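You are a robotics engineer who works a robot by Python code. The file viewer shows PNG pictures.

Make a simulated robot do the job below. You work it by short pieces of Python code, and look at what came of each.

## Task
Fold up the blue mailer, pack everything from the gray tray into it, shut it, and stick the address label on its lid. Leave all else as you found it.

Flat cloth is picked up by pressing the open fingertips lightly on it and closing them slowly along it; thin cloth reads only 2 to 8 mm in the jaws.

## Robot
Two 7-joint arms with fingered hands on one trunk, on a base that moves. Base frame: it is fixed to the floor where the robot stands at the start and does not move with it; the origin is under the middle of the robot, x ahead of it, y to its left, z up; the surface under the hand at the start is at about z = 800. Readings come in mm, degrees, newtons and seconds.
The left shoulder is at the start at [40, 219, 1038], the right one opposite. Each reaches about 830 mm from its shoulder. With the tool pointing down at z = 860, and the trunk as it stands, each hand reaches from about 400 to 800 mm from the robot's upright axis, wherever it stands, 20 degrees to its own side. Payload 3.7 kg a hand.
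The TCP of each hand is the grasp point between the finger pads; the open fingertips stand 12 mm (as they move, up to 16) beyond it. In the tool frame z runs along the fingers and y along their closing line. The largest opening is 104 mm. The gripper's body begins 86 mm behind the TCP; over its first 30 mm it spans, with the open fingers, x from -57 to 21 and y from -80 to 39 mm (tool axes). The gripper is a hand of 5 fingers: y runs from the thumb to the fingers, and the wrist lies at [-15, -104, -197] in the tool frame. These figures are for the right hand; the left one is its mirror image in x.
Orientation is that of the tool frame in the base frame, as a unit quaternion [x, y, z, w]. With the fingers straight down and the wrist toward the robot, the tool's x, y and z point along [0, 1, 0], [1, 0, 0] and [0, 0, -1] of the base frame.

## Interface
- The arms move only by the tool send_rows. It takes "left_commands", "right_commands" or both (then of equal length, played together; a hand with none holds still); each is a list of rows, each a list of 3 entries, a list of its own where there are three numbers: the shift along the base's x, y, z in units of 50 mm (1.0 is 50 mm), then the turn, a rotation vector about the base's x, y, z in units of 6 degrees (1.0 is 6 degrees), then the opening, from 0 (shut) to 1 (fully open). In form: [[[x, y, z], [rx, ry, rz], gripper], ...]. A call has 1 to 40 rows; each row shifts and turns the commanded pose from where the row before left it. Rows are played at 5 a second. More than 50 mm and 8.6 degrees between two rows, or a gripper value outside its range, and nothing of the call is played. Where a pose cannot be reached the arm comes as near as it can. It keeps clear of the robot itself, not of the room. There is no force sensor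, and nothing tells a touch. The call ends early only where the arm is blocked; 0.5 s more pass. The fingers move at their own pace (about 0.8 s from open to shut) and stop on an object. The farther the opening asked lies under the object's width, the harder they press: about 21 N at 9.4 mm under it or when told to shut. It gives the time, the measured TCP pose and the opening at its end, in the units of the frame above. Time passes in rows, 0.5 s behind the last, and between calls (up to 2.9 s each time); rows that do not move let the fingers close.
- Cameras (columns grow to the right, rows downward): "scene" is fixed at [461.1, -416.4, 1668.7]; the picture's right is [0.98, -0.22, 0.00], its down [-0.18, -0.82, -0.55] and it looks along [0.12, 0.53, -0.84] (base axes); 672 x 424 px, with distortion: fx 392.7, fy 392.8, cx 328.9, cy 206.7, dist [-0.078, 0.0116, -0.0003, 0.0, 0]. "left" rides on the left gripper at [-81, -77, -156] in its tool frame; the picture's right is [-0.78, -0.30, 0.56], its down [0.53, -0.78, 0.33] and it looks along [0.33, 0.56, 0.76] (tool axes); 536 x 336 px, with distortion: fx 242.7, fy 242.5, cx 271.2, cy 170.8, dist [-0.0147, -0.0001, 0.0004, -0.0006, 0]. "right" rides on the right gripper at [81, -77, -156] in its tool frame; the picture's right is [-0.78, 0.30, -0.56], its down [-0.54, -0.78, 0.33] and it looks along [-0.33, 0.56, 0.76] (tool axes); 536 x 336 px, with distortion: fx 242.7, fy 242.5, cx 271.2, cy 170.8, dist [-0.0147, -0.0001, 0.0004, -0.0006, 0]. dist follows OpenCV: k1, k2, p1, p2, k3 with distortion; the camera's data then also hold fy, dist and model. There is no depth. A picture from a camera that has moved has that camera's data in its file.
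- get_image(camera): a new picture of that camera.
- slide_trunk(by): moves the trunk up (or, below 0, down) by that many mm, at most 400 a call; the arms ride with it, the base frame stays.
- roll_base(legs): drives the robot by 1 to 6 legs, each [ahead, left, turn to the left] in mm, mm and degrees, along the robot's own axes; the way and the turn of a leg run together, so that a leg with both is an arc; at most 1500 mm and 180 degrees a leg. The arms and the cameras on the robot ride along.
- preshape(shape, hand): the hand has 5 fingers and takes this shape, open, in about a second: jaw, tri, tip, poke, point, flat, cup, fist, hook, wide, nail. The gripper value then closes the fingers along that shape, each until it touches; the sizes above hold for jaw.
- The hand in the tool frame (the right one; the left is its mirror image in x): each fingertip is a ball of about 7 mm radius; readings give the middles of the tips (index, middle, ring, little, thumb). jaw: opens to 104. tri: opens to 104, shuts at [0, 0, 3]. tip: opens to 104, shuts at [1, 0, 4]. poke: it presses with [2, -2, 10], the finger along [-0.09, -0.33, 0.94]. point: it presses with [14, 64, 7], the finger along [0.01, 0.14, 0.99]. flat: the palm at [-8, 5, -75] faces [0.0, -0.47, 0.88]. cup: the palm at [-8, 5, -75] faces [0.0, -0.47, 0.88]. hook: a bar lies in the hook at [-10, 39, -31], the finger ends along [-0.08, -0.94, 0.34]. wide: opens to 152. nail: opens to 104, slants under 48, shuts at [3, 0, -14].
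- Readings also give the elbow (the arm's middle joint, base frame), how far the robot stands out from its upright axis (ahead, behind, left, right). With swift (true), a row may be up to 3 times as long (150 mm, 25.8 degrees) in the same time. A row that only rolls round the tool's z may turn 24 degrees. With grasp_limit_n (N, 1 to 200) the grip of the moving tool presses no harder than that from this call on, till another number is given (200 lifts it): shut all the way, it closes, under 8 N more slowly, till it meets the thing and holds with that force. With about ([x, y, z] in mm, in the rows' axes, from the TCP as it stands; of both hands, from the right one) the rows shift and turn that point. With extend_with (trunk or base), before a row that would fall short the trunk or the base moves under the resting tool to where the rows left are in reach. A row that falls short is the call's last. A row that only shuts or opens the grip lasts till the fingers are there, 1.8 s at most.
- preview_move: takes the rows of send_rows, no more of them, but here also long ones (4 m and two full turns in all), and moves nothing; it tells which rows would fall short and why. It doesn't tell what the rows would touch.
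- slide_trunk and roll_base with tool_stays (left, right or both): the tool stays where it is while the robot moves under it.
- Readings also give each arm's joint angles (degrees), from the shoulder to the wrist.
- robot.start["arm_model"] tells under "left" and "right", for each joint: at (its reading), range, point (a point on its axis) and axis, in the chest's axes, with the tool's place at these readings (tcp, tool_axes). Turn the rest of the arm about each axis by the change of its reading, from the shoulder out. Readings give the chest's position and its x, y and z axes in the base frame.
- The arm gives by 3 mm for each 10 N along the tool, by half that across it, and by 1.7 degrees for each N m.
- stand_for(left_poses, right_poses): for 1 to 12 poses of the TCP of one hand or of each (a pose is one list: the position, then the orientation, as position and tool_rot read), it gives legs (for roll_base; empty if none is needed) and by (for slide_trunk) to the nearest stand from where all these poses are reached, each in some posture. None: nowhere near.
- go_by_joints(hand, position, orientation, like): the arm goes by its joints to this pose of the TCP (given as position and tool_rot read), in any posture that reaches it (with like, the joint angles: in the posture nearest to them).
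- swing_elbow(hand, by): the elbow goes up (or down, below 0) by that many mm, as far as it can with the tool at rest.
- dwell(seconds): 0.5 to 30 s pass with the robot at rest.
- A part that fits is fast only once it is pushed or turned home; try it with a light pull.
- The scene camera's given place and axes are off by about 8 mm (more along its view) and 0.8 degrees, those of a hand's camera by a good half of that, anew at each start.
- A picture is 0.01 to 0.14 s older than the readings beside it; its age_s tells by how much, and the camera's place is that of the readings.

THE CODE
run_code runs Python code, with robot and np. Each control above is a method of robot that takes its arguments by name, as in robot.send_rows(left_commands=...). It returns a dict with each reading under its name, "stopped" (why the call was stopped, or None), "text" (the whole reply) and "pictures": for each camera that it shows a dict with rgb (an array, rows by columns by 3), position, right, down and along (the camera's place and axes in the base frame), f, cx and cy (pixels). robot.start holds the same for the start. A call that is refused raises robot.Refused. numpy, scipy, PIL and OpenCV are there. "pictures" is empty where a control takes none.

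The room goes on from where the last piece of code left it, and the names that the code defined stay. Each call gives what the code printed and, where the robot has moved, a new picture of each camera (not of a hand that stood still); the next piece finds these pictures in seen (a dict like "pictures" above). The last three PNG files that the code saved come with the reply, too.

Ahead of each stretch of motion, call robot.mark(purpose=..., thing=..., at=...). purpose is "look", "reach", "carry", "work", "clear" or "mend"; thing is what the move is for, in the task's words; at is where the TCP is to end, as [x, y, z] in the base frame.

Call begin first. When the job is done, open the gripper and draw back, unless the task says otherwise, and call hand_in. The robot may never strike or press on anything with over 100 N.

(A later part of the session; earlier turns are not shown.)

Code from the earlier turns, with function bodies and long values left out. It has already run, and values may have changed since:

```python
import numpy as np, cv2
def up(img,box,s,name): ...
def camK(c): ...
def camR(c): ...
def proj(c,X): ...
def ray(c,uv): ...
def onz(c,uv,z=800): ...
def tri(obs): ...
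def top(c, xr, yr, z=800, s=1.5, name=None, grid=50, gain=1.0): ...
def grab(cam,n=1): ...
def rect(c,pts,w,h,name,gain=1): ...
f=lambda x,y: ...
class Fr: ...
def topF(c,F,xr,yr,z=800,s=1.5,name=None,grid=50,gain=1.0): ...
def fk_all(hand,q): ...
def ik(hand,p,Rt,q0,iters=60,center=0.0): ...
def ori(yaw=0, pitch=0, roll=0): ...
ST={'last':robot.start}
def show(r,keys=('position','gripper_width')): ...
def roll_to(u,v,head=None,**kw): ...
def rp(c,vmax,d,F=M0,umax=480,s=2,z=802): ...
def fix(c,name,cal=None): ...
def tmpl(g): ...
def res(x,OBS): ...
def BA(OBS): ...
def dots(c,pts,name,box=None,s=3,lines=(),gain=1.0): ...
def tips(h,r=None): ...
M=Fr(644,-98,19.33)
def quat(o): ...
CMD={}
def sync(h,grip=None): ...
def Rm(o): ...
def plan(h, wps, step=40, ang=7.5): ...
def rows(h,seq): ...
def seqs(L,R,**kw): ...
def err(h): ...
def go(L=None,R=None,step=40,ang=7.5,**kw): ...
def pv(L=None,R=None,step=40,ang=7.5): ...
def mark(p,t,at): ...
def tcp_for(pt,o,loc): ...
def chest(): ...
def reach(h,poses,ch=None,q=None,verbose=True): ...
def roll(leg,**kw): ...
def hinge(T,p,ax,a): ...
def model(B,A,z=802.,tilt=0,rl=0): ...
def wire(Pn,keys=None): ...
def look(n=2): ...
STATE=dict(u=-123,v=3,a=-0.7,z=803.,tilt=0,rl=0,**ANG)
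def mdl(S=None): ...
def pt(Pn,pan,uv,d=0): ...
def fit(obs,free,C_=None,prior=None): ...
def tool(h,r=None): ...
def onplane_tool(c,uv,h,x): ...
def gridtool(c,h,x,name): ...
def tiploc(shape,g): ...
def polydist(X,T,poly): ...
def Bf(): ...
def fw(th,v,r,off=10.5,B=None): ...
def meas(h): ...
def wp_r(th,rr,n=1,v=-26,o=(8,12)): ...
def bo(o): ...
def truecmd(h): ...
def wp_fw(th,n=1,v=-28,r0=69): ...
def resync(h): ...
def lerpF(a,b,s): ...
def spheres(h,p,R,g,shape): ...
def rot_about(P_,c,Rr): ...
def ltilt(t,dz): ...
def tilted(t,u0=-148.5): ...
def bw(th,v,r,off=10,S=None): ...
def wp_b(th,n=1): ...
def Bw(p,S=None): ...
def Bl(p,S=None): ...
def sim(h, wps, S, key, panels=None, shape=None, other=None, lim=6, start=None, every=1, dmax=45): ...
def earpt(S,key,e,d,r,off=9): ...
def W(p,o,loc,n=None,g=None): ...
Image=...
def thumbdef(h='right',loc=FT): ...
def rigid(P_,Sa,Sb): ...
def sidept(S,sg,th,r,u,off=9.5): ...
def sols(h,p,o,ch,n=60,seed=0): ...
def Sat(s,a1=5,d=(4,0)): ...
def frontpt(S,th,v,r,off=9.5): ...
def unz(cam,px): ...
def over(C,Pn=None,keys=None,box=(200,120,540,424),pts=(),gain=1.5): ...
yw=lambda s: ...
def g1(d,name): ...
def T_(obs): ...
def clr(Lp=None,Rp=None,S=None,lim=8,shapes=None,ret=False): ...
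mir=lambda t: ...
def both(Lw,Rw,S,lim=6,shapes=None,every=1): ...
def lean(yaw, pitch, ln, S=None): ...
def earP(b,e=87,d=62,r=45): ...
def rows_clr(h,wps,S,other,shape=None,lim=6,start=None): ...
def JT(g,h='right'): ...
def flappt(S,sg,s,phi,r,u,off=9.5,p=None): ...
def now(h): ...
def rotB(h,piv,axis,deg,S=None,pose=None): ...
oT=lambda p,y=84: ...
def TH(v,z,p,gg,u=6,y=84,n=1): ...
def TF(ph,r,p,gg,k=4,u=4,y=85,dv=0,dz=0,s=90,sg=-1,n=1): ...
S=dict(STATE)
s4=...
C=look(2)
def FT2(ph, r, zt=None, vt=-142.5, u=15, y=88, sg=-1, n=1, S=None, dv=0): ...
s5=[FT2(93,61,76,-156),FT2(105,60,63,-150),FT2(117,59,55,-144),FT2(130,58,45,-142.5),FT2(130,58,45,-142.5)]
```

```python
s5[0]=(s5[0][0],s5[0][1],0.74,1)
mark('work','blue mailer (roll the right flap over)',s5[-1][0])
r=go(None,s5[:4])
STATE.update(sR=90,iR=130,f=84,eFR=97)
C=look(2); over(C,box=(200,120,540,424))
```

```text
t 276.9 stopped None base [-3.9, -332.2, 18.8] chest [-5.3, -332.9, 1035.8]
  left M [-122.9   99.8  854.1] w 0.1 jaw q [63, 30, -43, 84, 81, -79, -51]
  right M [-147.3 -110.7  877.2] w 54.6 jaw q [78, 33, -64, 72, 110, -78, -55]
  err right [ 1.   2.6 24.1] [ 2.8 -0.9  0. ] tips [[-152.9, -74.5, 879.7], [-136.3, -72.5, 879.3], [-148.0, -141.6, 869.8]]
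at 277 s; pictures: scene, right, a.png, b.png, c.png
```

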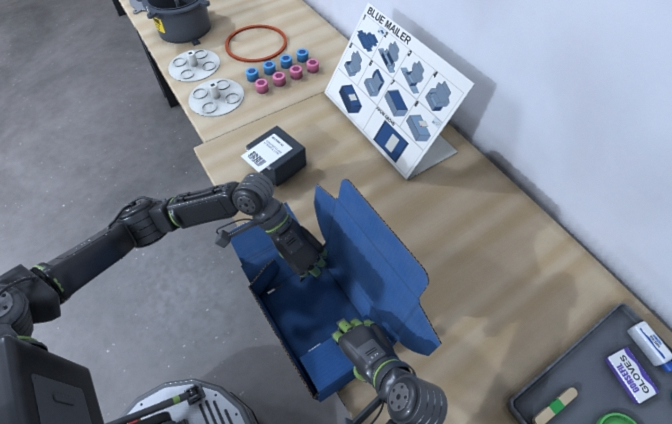

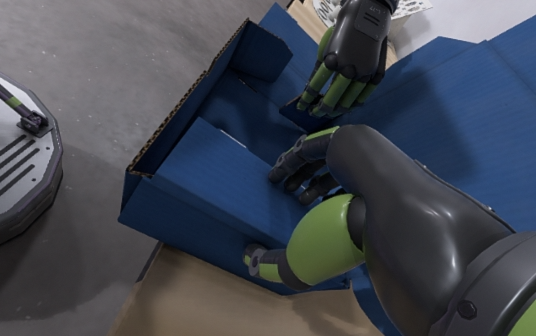

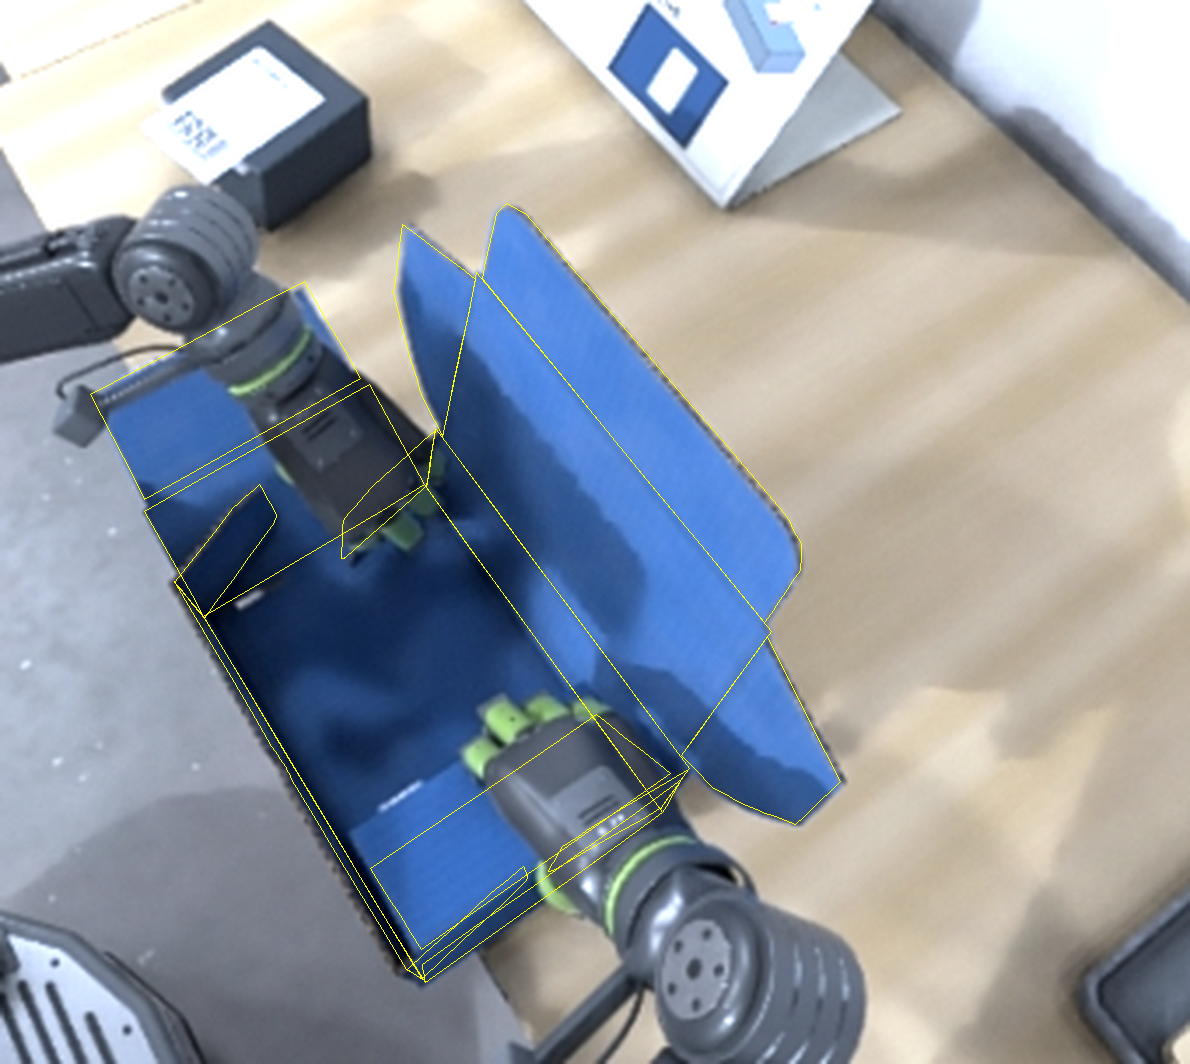

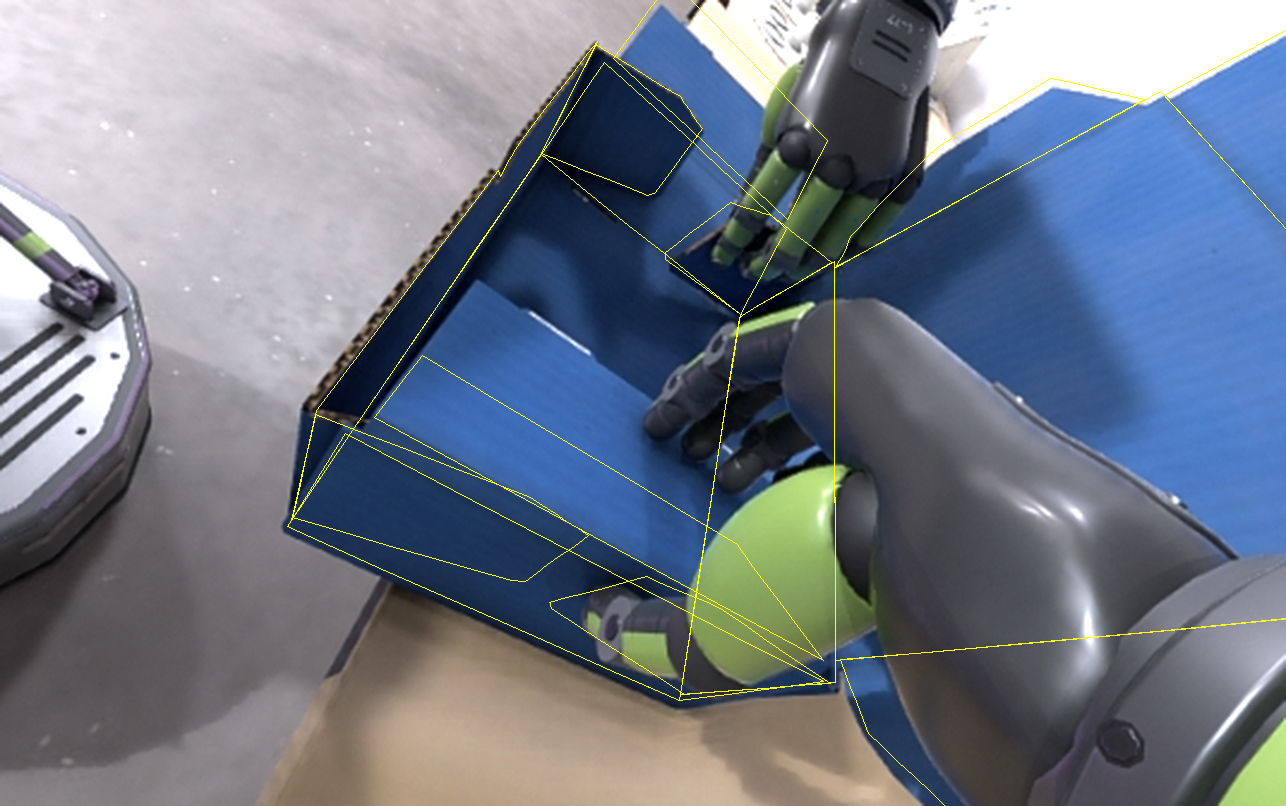

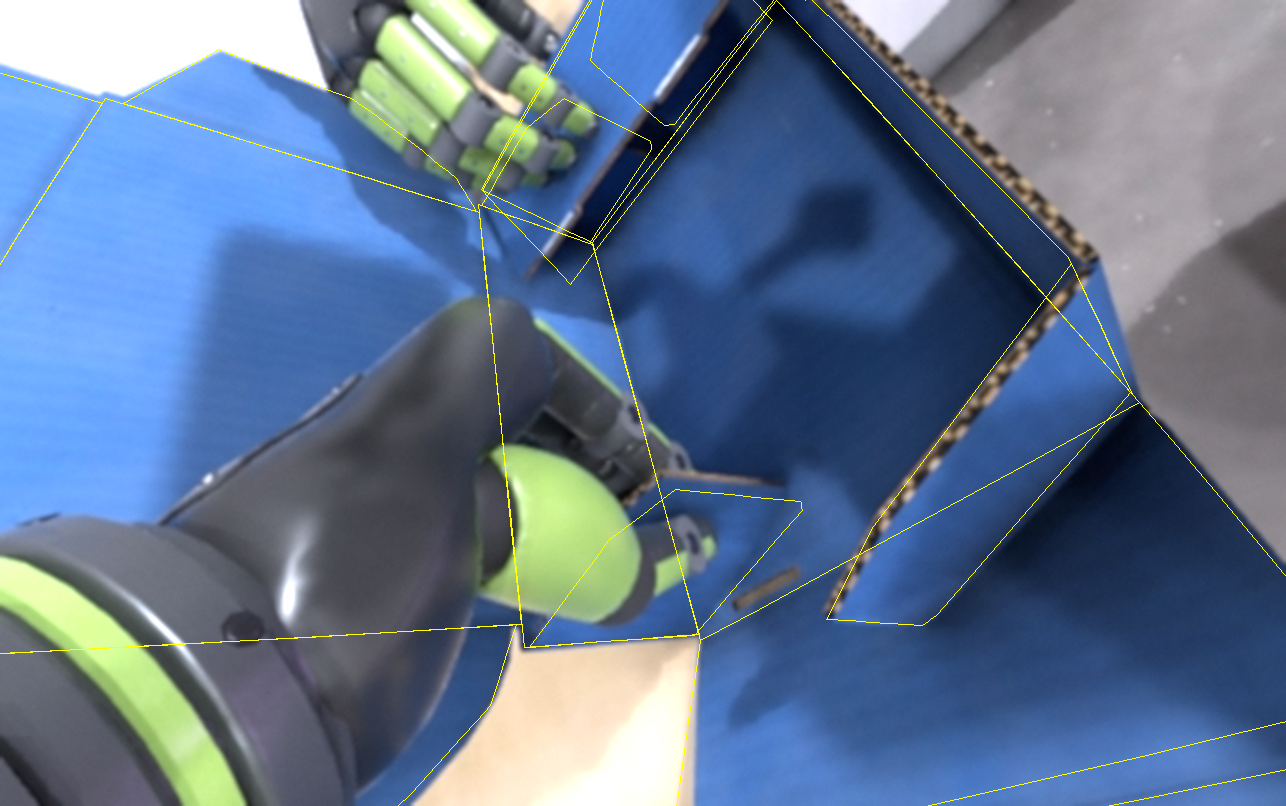

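```python
print(ST['last']['right_fingertips'],JT(.509).round(1).tolist(),err('left'))
obs=[('right','iR',(-80,-292.7),(478,281)),('right','iR',((-80,-292.7),(80,-292.7)),(635,390)),('right','f',(-163,129),(598,43)),('right','f',(-163,-129),(304,407)),('right','base',(-85.5,-131.5),(284,525)),
('right','sR',(-85.5,-210),(342,423)),('right','sR',(85.5,-210),(838,690)),('right','base',(85.5,-131.5),(677,708)),('right','iL',(-80,292.7),(662,5)),('right','dL',(300,189.6),(1053,87)),('right','eFR',((-161,-129),(-157,-186)),(362,418)),
('left','f',(-163,129),(1100,260)),('left','eFL',(-146,210),(828,612)),('left','base',(85.5,131.5),(700,636)),('left','b',(163,129),(524,650)),('left','base',(-85.5,131.5),(1140,400)),
('left','iR',(80,-292.7),(527,275)),('left','iR',((-80,-292.7),(80,-292.7)),(720,10)),('left','dR',(300,-189.6),(219,50)),
('scene','dL',(300,189.6),(407,228)),('scene','dR',(300,-189.6),(845,780)),('scene','dR',(324,-121),(766,636)),('scene','f',(-163,129),(170,583)),('scene','f',(-163,-129),(405,975)),
('scene','iR',(-80,-292.7),(350,832))]
STATE.update(iR=103,pR=50,eFR=110)
fit(obs,['u','v','a','z','tilt','rl','f','b','eFR','eFL','sL','sR','iR','pR'])
over(C,box=(200,120,540,424)); print(Bl(M.l(tips('right'))).round(1))
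Pn=mdl(); print(Bl(Pn['iR']).round(1)); print(Bl(Pn['base']).round(1)); print(Bl(Pn['eFR']).round(1))
def crop(cam,box,name,s=8,gain=2.0,C_=None):
    im=np.clip((C_ or C)[cam]['rgb'].astype(float)*gain,0,255).astype(np.uint8)
    Image.fromarray(im).crop(box).resize(((box[2]-box[0])*s,(box[3]-box[1])*s),Image.BICUBIC).save(name)
crop('right',(110,100,260,230),'d.png'); crop('left',(180,0,340,130),'e.png')
```

```text
[[5.7, 36.1, 2.4], [-10.8, 38.1, 3.3], [-27.8, 32.5, 1.3], [-42.3, 33.4, -11.5], [0.6, -31.7, 3.1]] [[6.0, 33.5, 3.5], [-11.0, 33.5, 4.0], [-27.5, 34.5, 0.0], [-42.5, 33.9, -15.6], [0.0, -34.5, 2.5]] (array([ 0.4,  1.2, -0.7]), array([ 0.1, -0.1,  0.1]))
{'u': -154.2, 'v': -6.3, 'a': 1.2, 'z': 799.5, 'tilt': 0.2, 'rl': -0.5, 'f': 82.4, 'b': 83.1, 'eFR': 110.2, 'eFL': 67.5, 'sL': 24.3, 'sR': 90.5, 'iR': 103.2, 'pR': 64.0} res [3.2 0.4 2.5 1.9 0.4 1.9 8.  2.2 2.  1.7 0.  7.  0.3 0.6 1.8 2.6 3.  0.1
 1.1 1.4 0.9 1.2 0.5 1.6 0.2]
[[-1.000e-01 -6.830e+01  7.720e+01]
 [ 1.640e+01 -6.660e+01  7.680e+01]
 [ 3.320e+01 -7.290e+01  7.830e+01]
 [ 4.750e+01 -7.420e+01  9.130e+01]
 [ 3.300e+00 -1.354e+02  6.730e+01]]
[[ -82.3 -124.3   79. ]
 [  81.7 -124.3   79.7]
 [  79.7  -50.4   61. ]
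 [ -80.3  -50.4   60.3]]
[[ -85.5 -131.5   -2.3]
 [ -85.5  131.5   -4.4]
 [  85.5  131.5   -3.6]
 [  85.5 -131.5   -1.6]]
[[ -85.8 -129.     0.2]
 [ -95.8 -128.4   72.5]
 [ -42.2 -108.7   75.7]
 [ -18.4 -100.5   67.8]
 [ -11.1 -100.9   14.3]
 [ -14.2 -102.3    9.8]]
at 277 s; pictures: c.png, d.png, e.png
```

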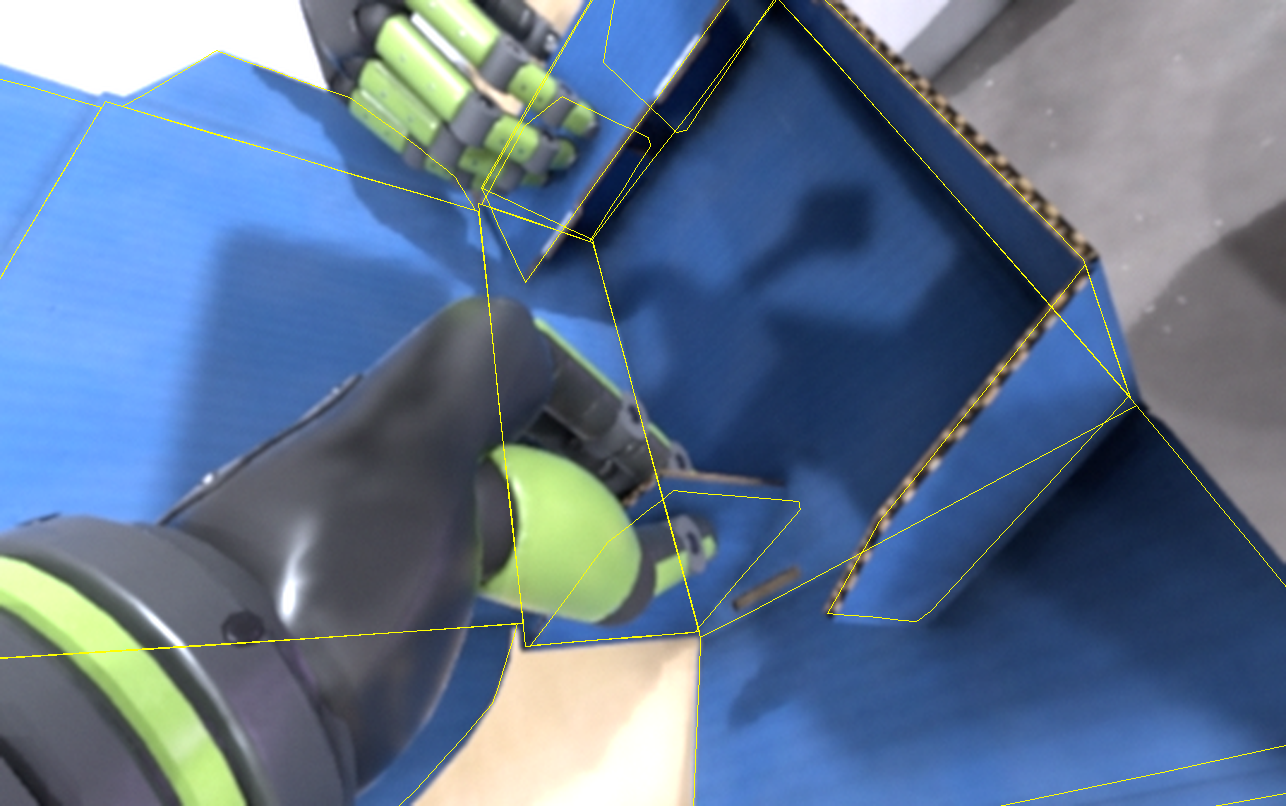

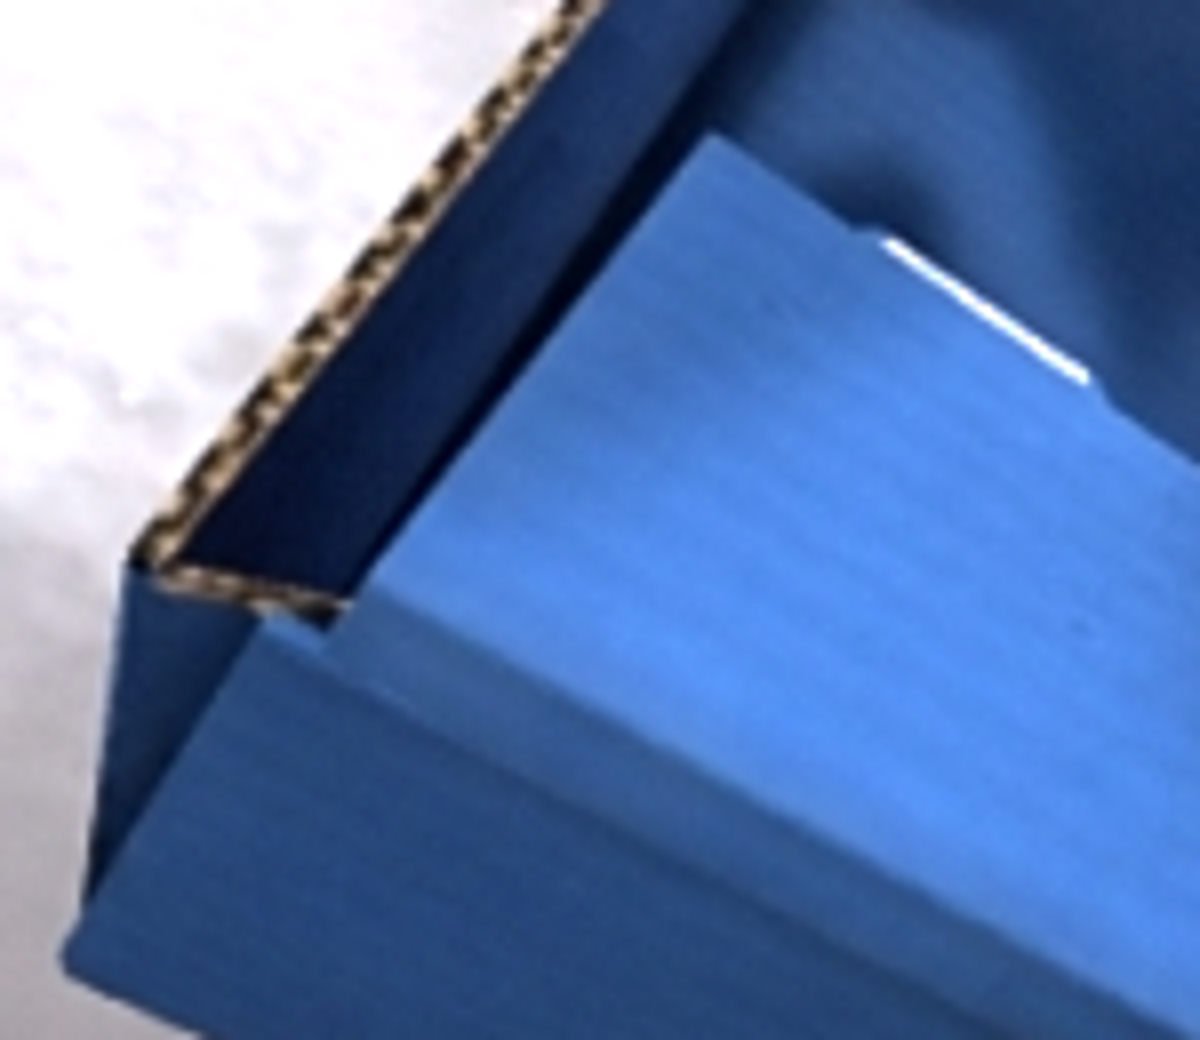

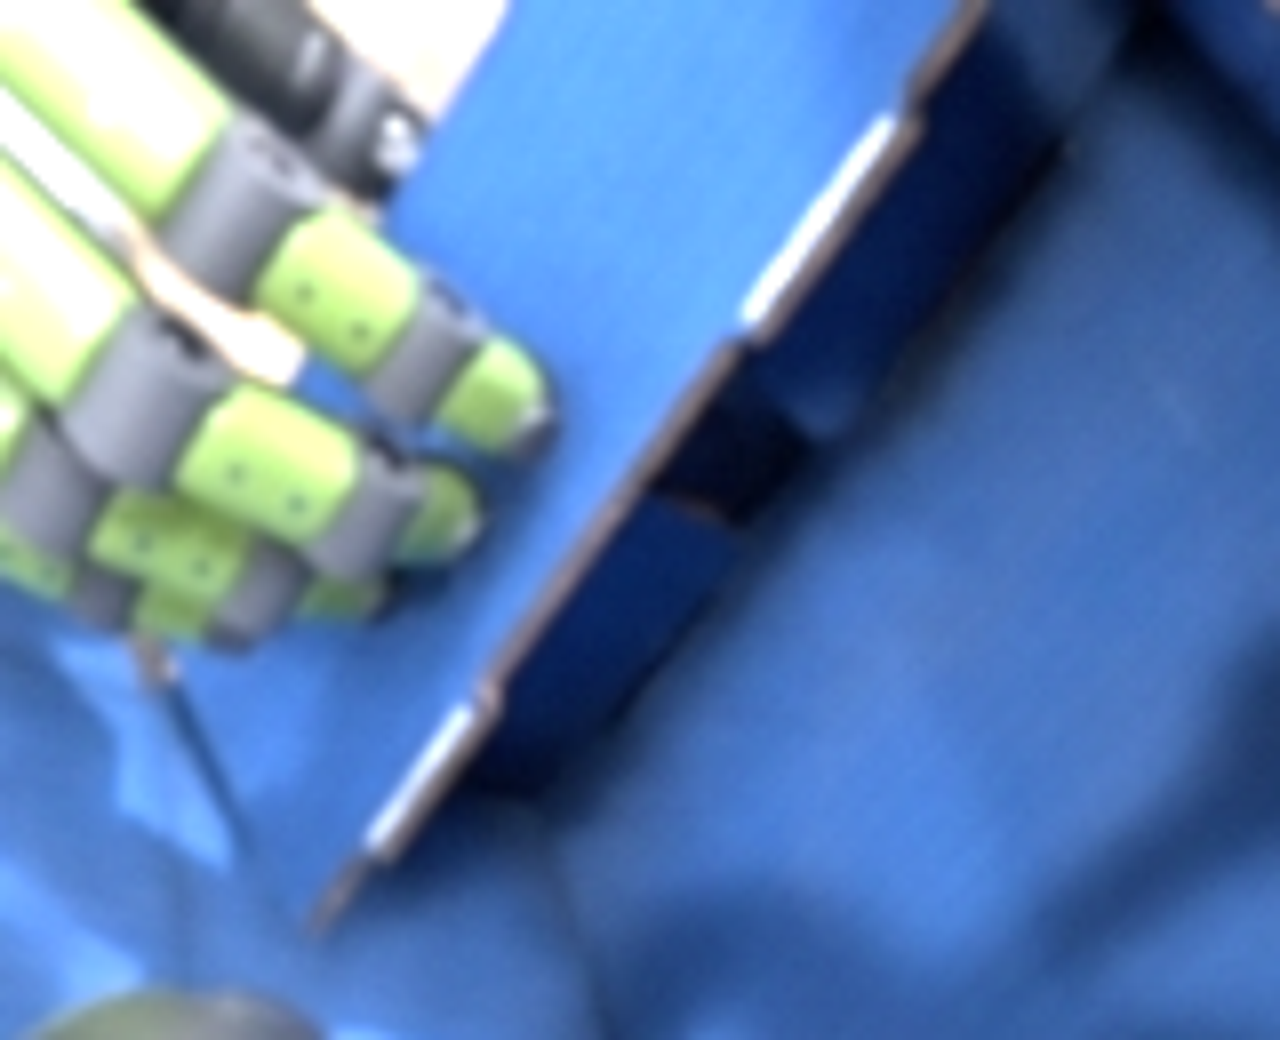

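```python
STATE.update(z=800.5,tilt=0,rl=0); a=STATE['a']; gq=CMD['right'][2]
def FM(v,z,p,gg,u=15.5,y=88.5,n=1): return W(Bw([u,v,z]),(STATE['a']+y,p),JT(gg)[1],n,gg)
print(Bl(CMD['right'][0]+CMD['right'][1]@JT(gq)[1]))
s6=[FM(-73,78,6,gq),FM(-77,90,6,gq),FM(-77,101,6,gq)]
mark('mend','blue mailer (free the front ear)',s6[-1][0])
r=go(None,s6)
STATE.update(sR=88,iR=82,pR=45,f=79,eFR=95)
C=look(2); over(C,box=(200,120,540,424))
```

```text
[ 15.51968976 -73.73753639  49.62706379]
t 278.0 stopped None base [-3.9, -332.1, 18.8] chest [-2.8, -331.9, 1035.1]
  left M [-121.5   98.5  853.8] w 0.1 jaw q [63, 30, -43, 85, 81, -79, -50]
  right M [-150.4 -116.7  903.6] w 48.0 jaw q [81, 33, -63, 73, 110, -82, -51]
  err right [-2.2 -0.1 -0.4] [-0.1 -0.1  0.1] tips [[-156.3, -85.0, 902.8], [-139.8, -82.8, 903.1], [-150.9, -147.5, 896.7]]
at 278 s; pictures: scene, right, a.png, b.png, c.png
```

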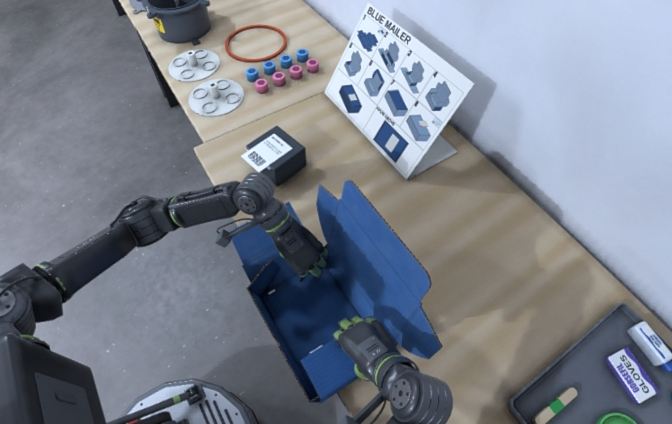

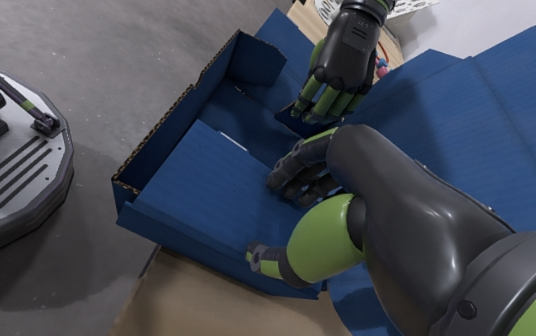

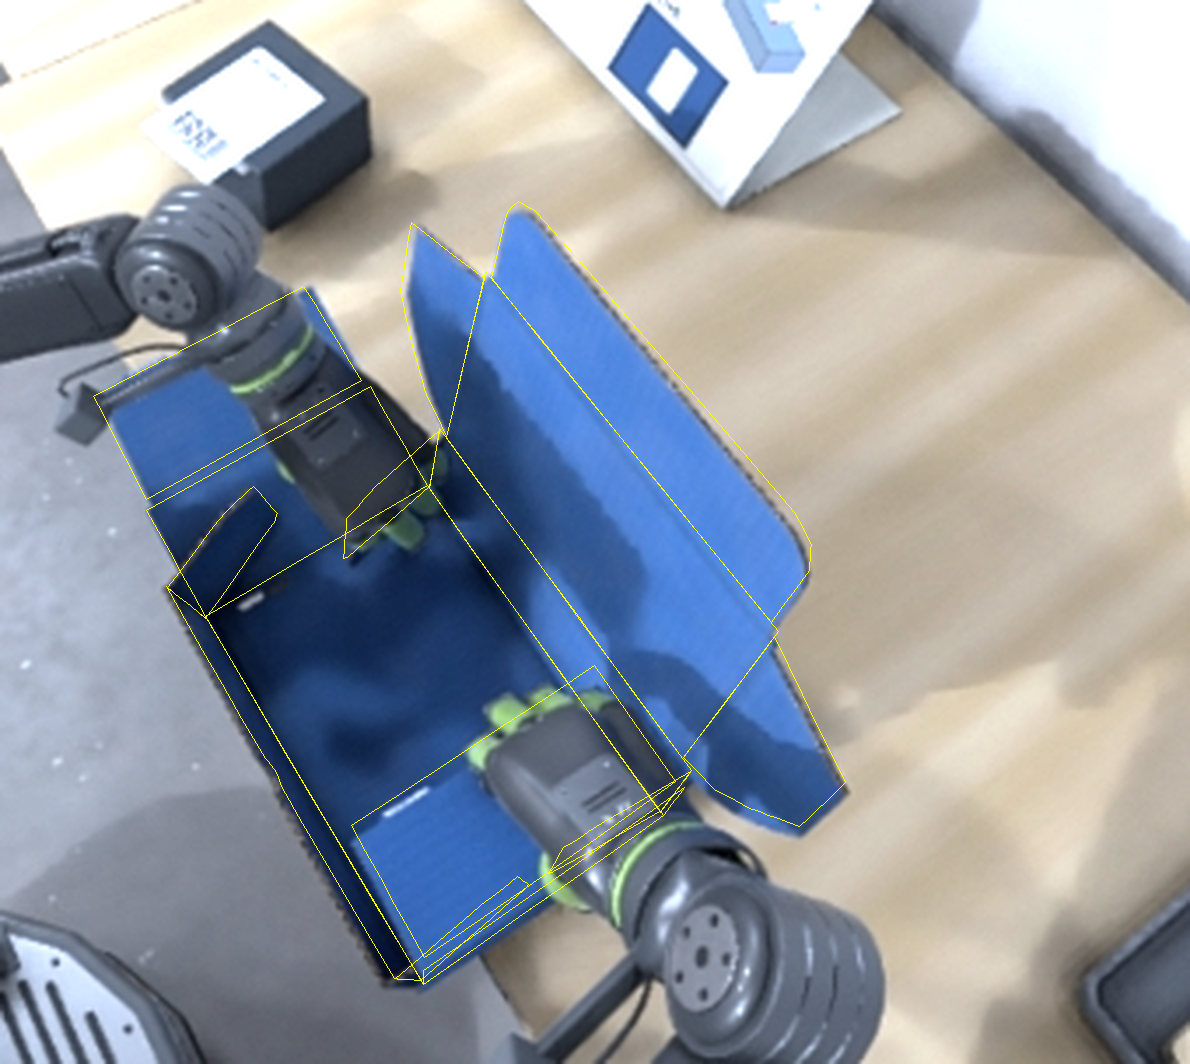

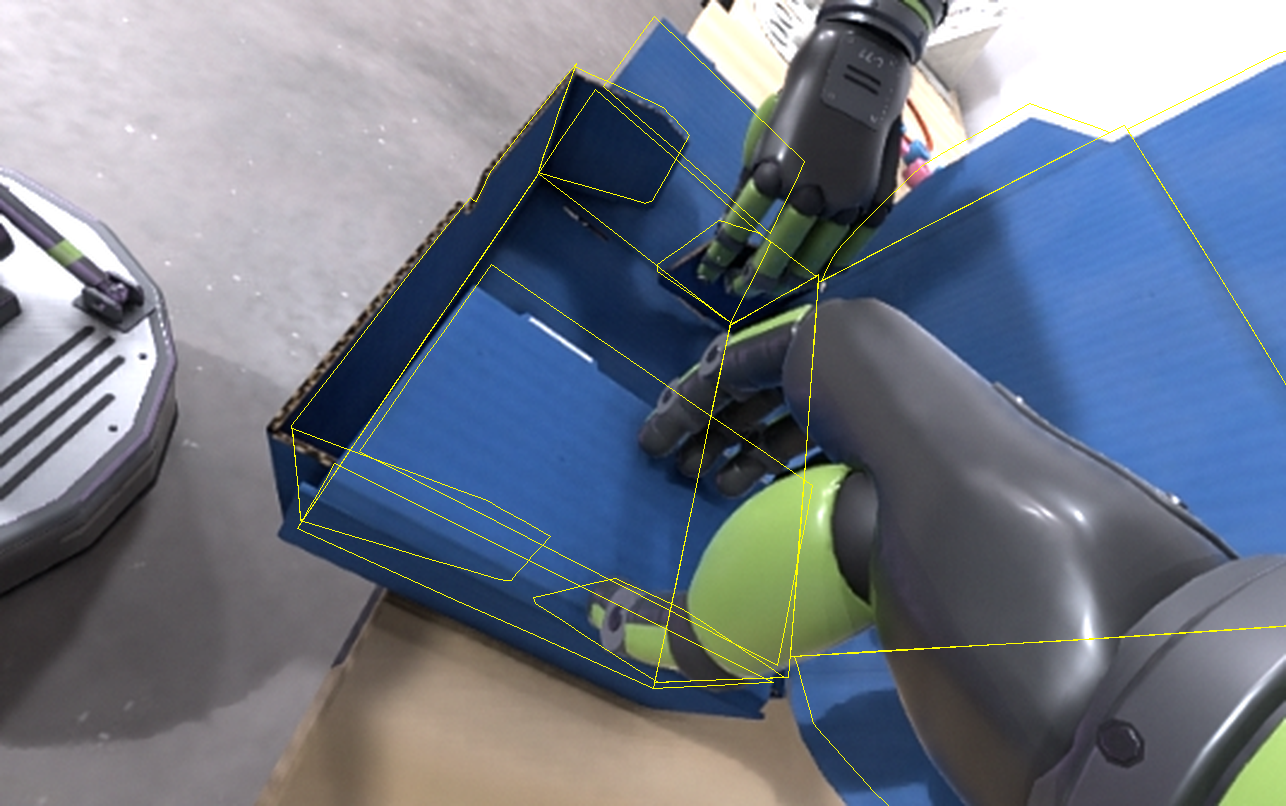

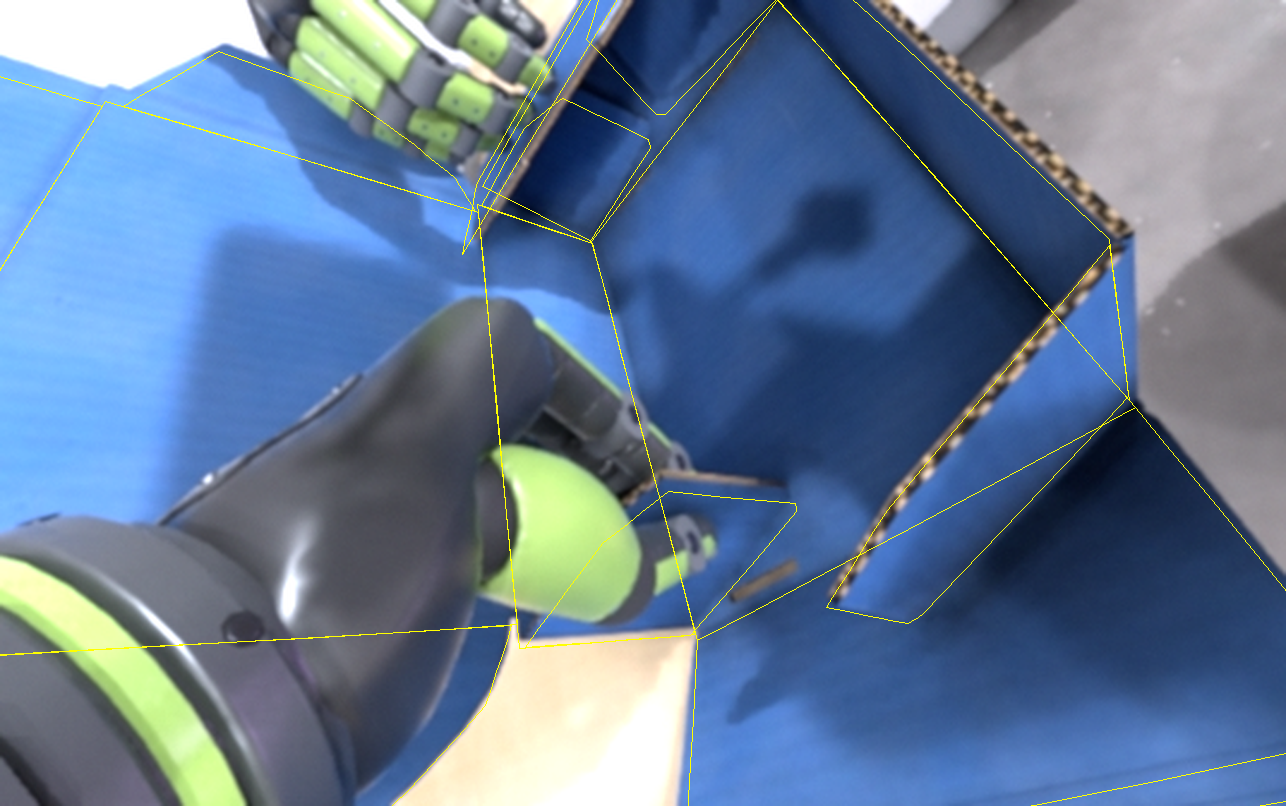

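```python
print(ST['last']['right_fingertips'])
obs=[('right','iR',(-80,-292.7),(478,288)),('right','iR',((-80,-292.7),(80,-292.7)),(635,392)),('right','f',(-163,129),(576,70)),('right','f',(-163,-129),(268,430)),('right','base',(-85.5,-131.5),(278,536)),
('right','sR',(-85.5,-210),(301,483)),('right','sR',(85.5,-210),(762,718)),('right','base',(85.5,-131.5),(640,705)),('right','iL',(-80,292.7),(666,19)),('right','dL',(300,189.6),(1032,118)),('right','eFR',((-161,-129),(-157,-186)),(325,459)),
('left','f',(-163,129),(1135,235)),('left','eFL',(-146,210),(832,598)),('left','base',(85.5,131.5),(695,628)),('left','b',(163,129),(522,642)),('left','base',(-85.5,131.5),(1138,400)),
('left','iR',(80,-292.7),(478,238)),('left','iR',((-80,-292.7),(80,-292.7)),(622,10)),('left','dR',(300,-189.6),(222,44)),
('scene','dL',(300,189.6),(416,230)),('scene','dR',(300,-189.6),(849,792)),('scene','dR',(324,-121),(772,645)),('scene','f',(-163,129),(165,590)),('scene','f',(-163,-129),(385,984)),
('scene','iR',(-80,-292.7),(357,842))]
fit(obs,['u','v','a','z','tilt','rl','f','b','eFR','eFL','sR','iR'])
over(C,box=(200,120,540,424)); print(Bl(M.l(tips('right'))).round(1).tolist())
Pn=mdl(); print(Bl(Pn['iR']).round(1)); print(Bl(Pn['base']).round(1)); print(Bl(Pn['eFR']).round(1))
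crop('right',(100,130,220,240),'d.png'); crop('left',(180,0,340,130),'e.png',gain=3)
```

```text
[[6.0, 31.4, 4.1], [-10.5, 33.7, 4.0], [-28.0, 32.7, 1.3], [-41.9, 33.7, -11.7], [0.4, -31.4, 3.7]]
{'u': -155.9, 'v': -9.9, 'a': 0.3, 'z': 798.8, 'tilt': 0.0, 'rl': -0.3, 'f': 77.8, 'b': 82.3, 'eFR': 82.1, 'eFL': 66.5, 'sR': 83.0, 'iR': 90.9} res [5.  2.7 2.8 4.  3.4 0.4 3.4 4.  5.6 2.1 0.  8.2 0.2 1.  2.9 3.5 1.6 0.3
 0.5 1.4 0.6 1.6 0.4 1.  0.8]
[[-0.9, -75.1, 100.3], [15.6, -73.0, 100.6], [33.1, -74.4, 103.2], [47.0, -74.9, 116.3], [4.2, -137.7, 94.2]]
[[ -82.  -136.6   80.2]
 [  82.  -136.6   80.2]
 [  80.   -60.7   87.9]
 [ -80.   -60.7   87.8]]
[[ -85.5 -131.5   -2.9]
 [ -85.5  131.5   -4.5]
 [  85.5  131.5   -4.4]
 [  85.5 -131.5   -2.8]]
[[ -86.  -129.    -0.5]
 [-101.5 -128.5   70.9]
 [ -45.5 -136.3   79. ]
 [ -19.9 -139.6   73.3]
 [  -8.5 -140.    20.6]
 [ -11.5 -139.4   15.8]]
at 278 s; pictures: c.png, d.png, e.png
```

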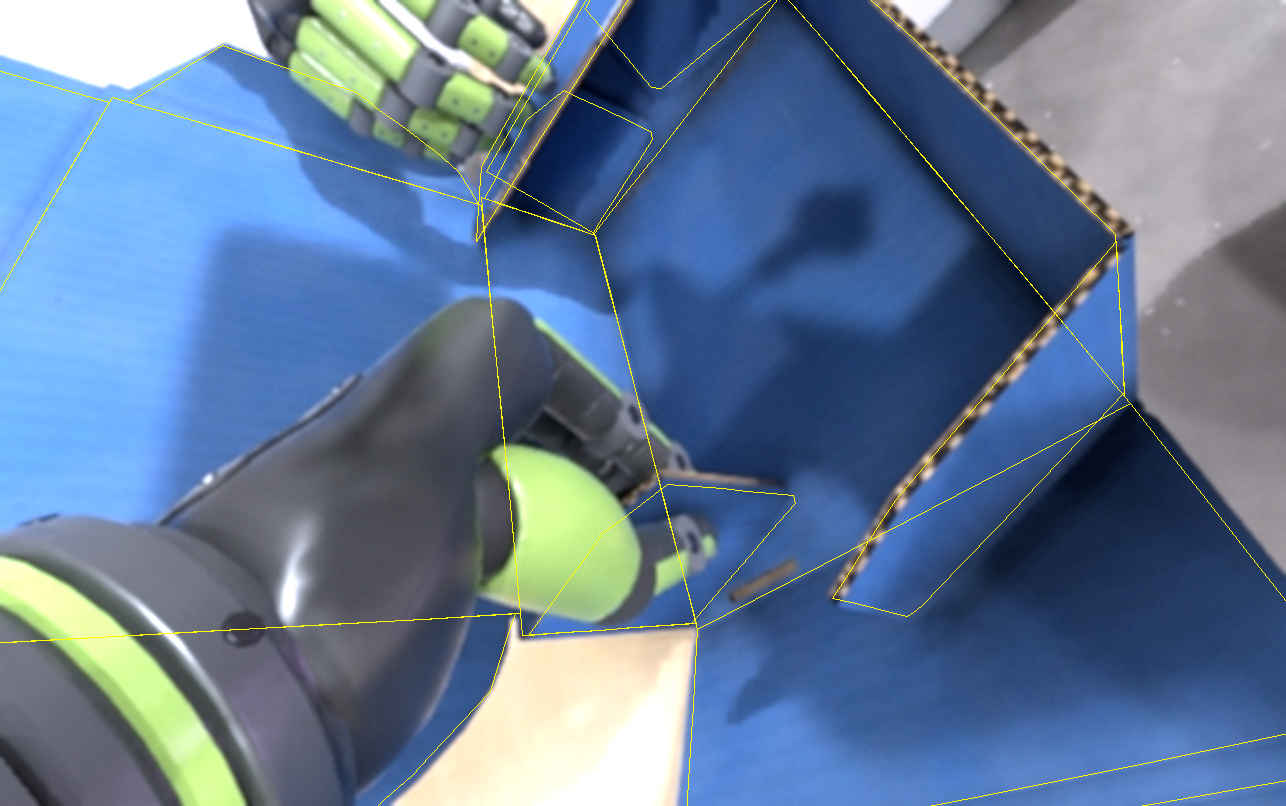

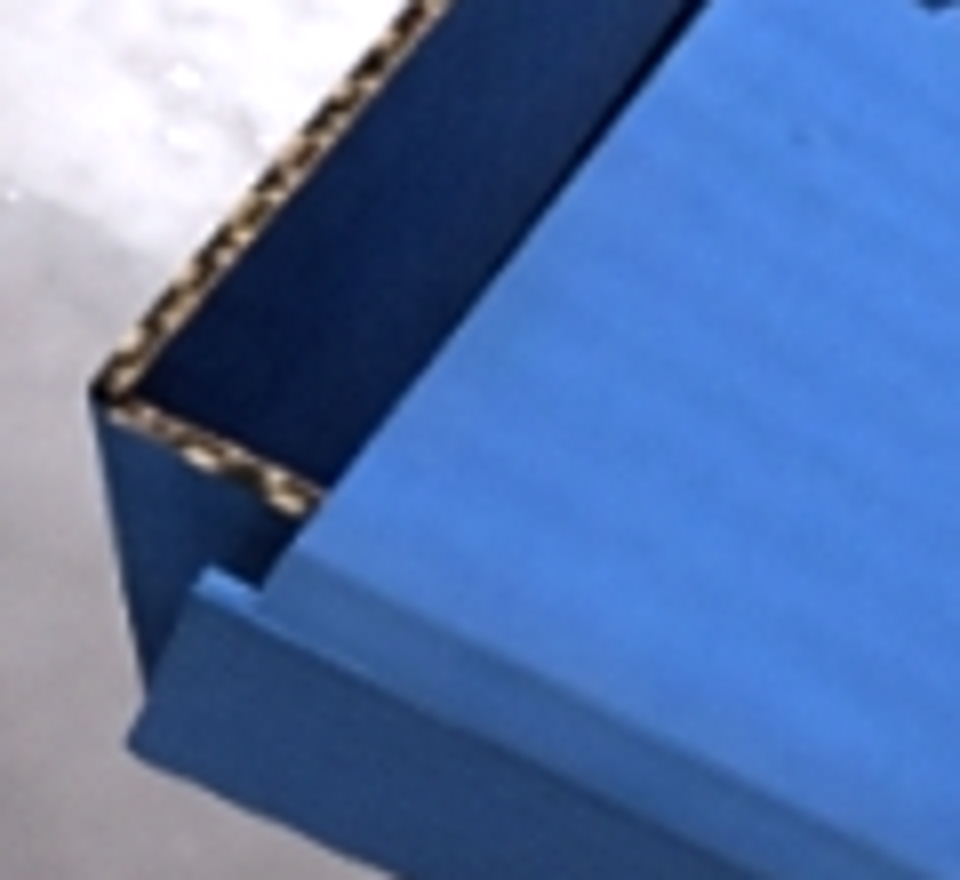

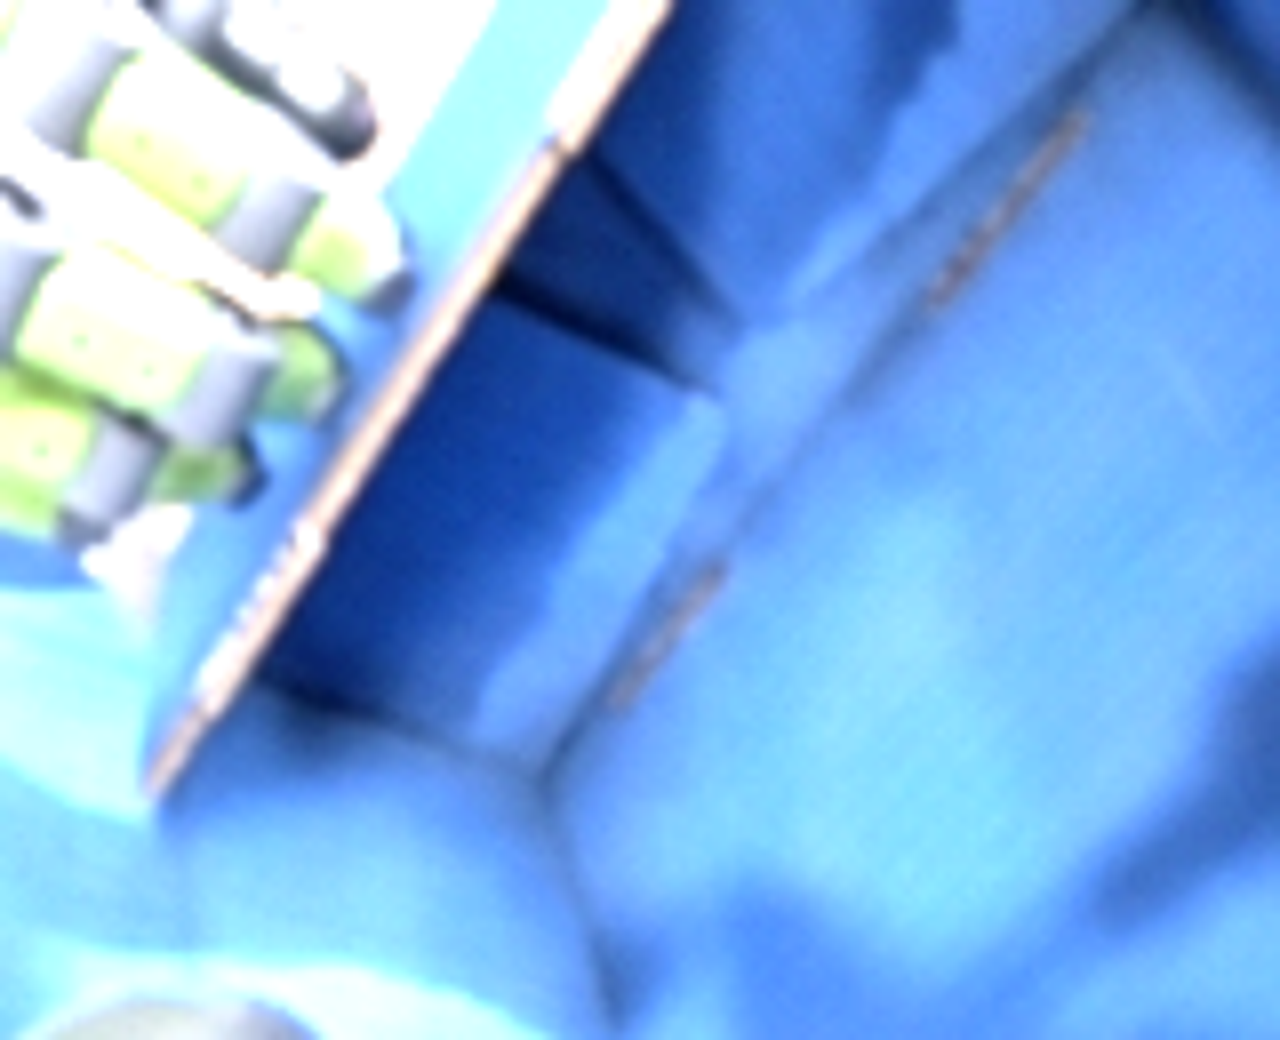

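```python
STATE.update(z=800.5,tilt=0,rl=0); a=STATE['a']
s7=[FM(-72,99,4,.62),FM(-69,96,4,.72),FM(-67.5,84,6,.72),FM(-68.5,73,6,.72),FM(-72.5,61,5,.72)]
for w in s7: print(np.round(w[1],1),w[2],Bl(w[0]+JT(w[2])@Rm(w[1]).T)[[0,1,2,3,4]].round().astype(int).tolist())
mark('work','blue mailer (roll the right flap over)',s7[-1][0])
r=go(None,s7)
STATE.update(sR=87,iR=120,pR=60,f=82,eFR=92,eBR=90)
C=look(2); over(C,box=(200,120,540,424))
```

```text
[88.8  4. ] 0.62 [[-1, -72, 100], [15, -72, 99], [32, -72, 103], [47, -74, 119], [2, -151, 95]]
[88.8  4. ] 0.72 [[-1, -69, 97], [16, -69, 96], [32, -69, 100], [47, -72, 117], [2, -158, 91]]
[88.8  6. ] 0.72 [[-1, -67, 85], [16, -68, 84], [32, -67, 88], [47, -71, 105], [2, -157, 76]]
[88.8  6. ] 0.72 [[-1, -68, 74], [16, -68, 73], [32, -68, 77], [47, -72, 94], [2, -158, 65]]
[88.8  5. ] 0.72 [[-1, -72, 62], [15, -72, 61], [32, -72, 65], [47, -76, 82], [2, -162, 55]]
t 279.5 stopped None base [-3.9, -332.2, 18.8] chest [-2.9, -332.2, 1035.1]
  left M [-121.4   98.1  853.7] w 0.1 jaw q [63, 30, -43, 84, 81, -79, -50]
  right M [-152.8 -126.6  864.1] w 75.9 jaw q [77, 35, -63, 75, 108, -79, -53]
  err right [-1.   0.1  0.5] [0.6 0.  0.1] tips [[-158.2, -82.4, 864.3], [-141.4, -80.5, 864.6], [-153.8, -171.7, 856.7]]
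at 280 s; pictures: scene, right, a.png, b.png, c.png
```

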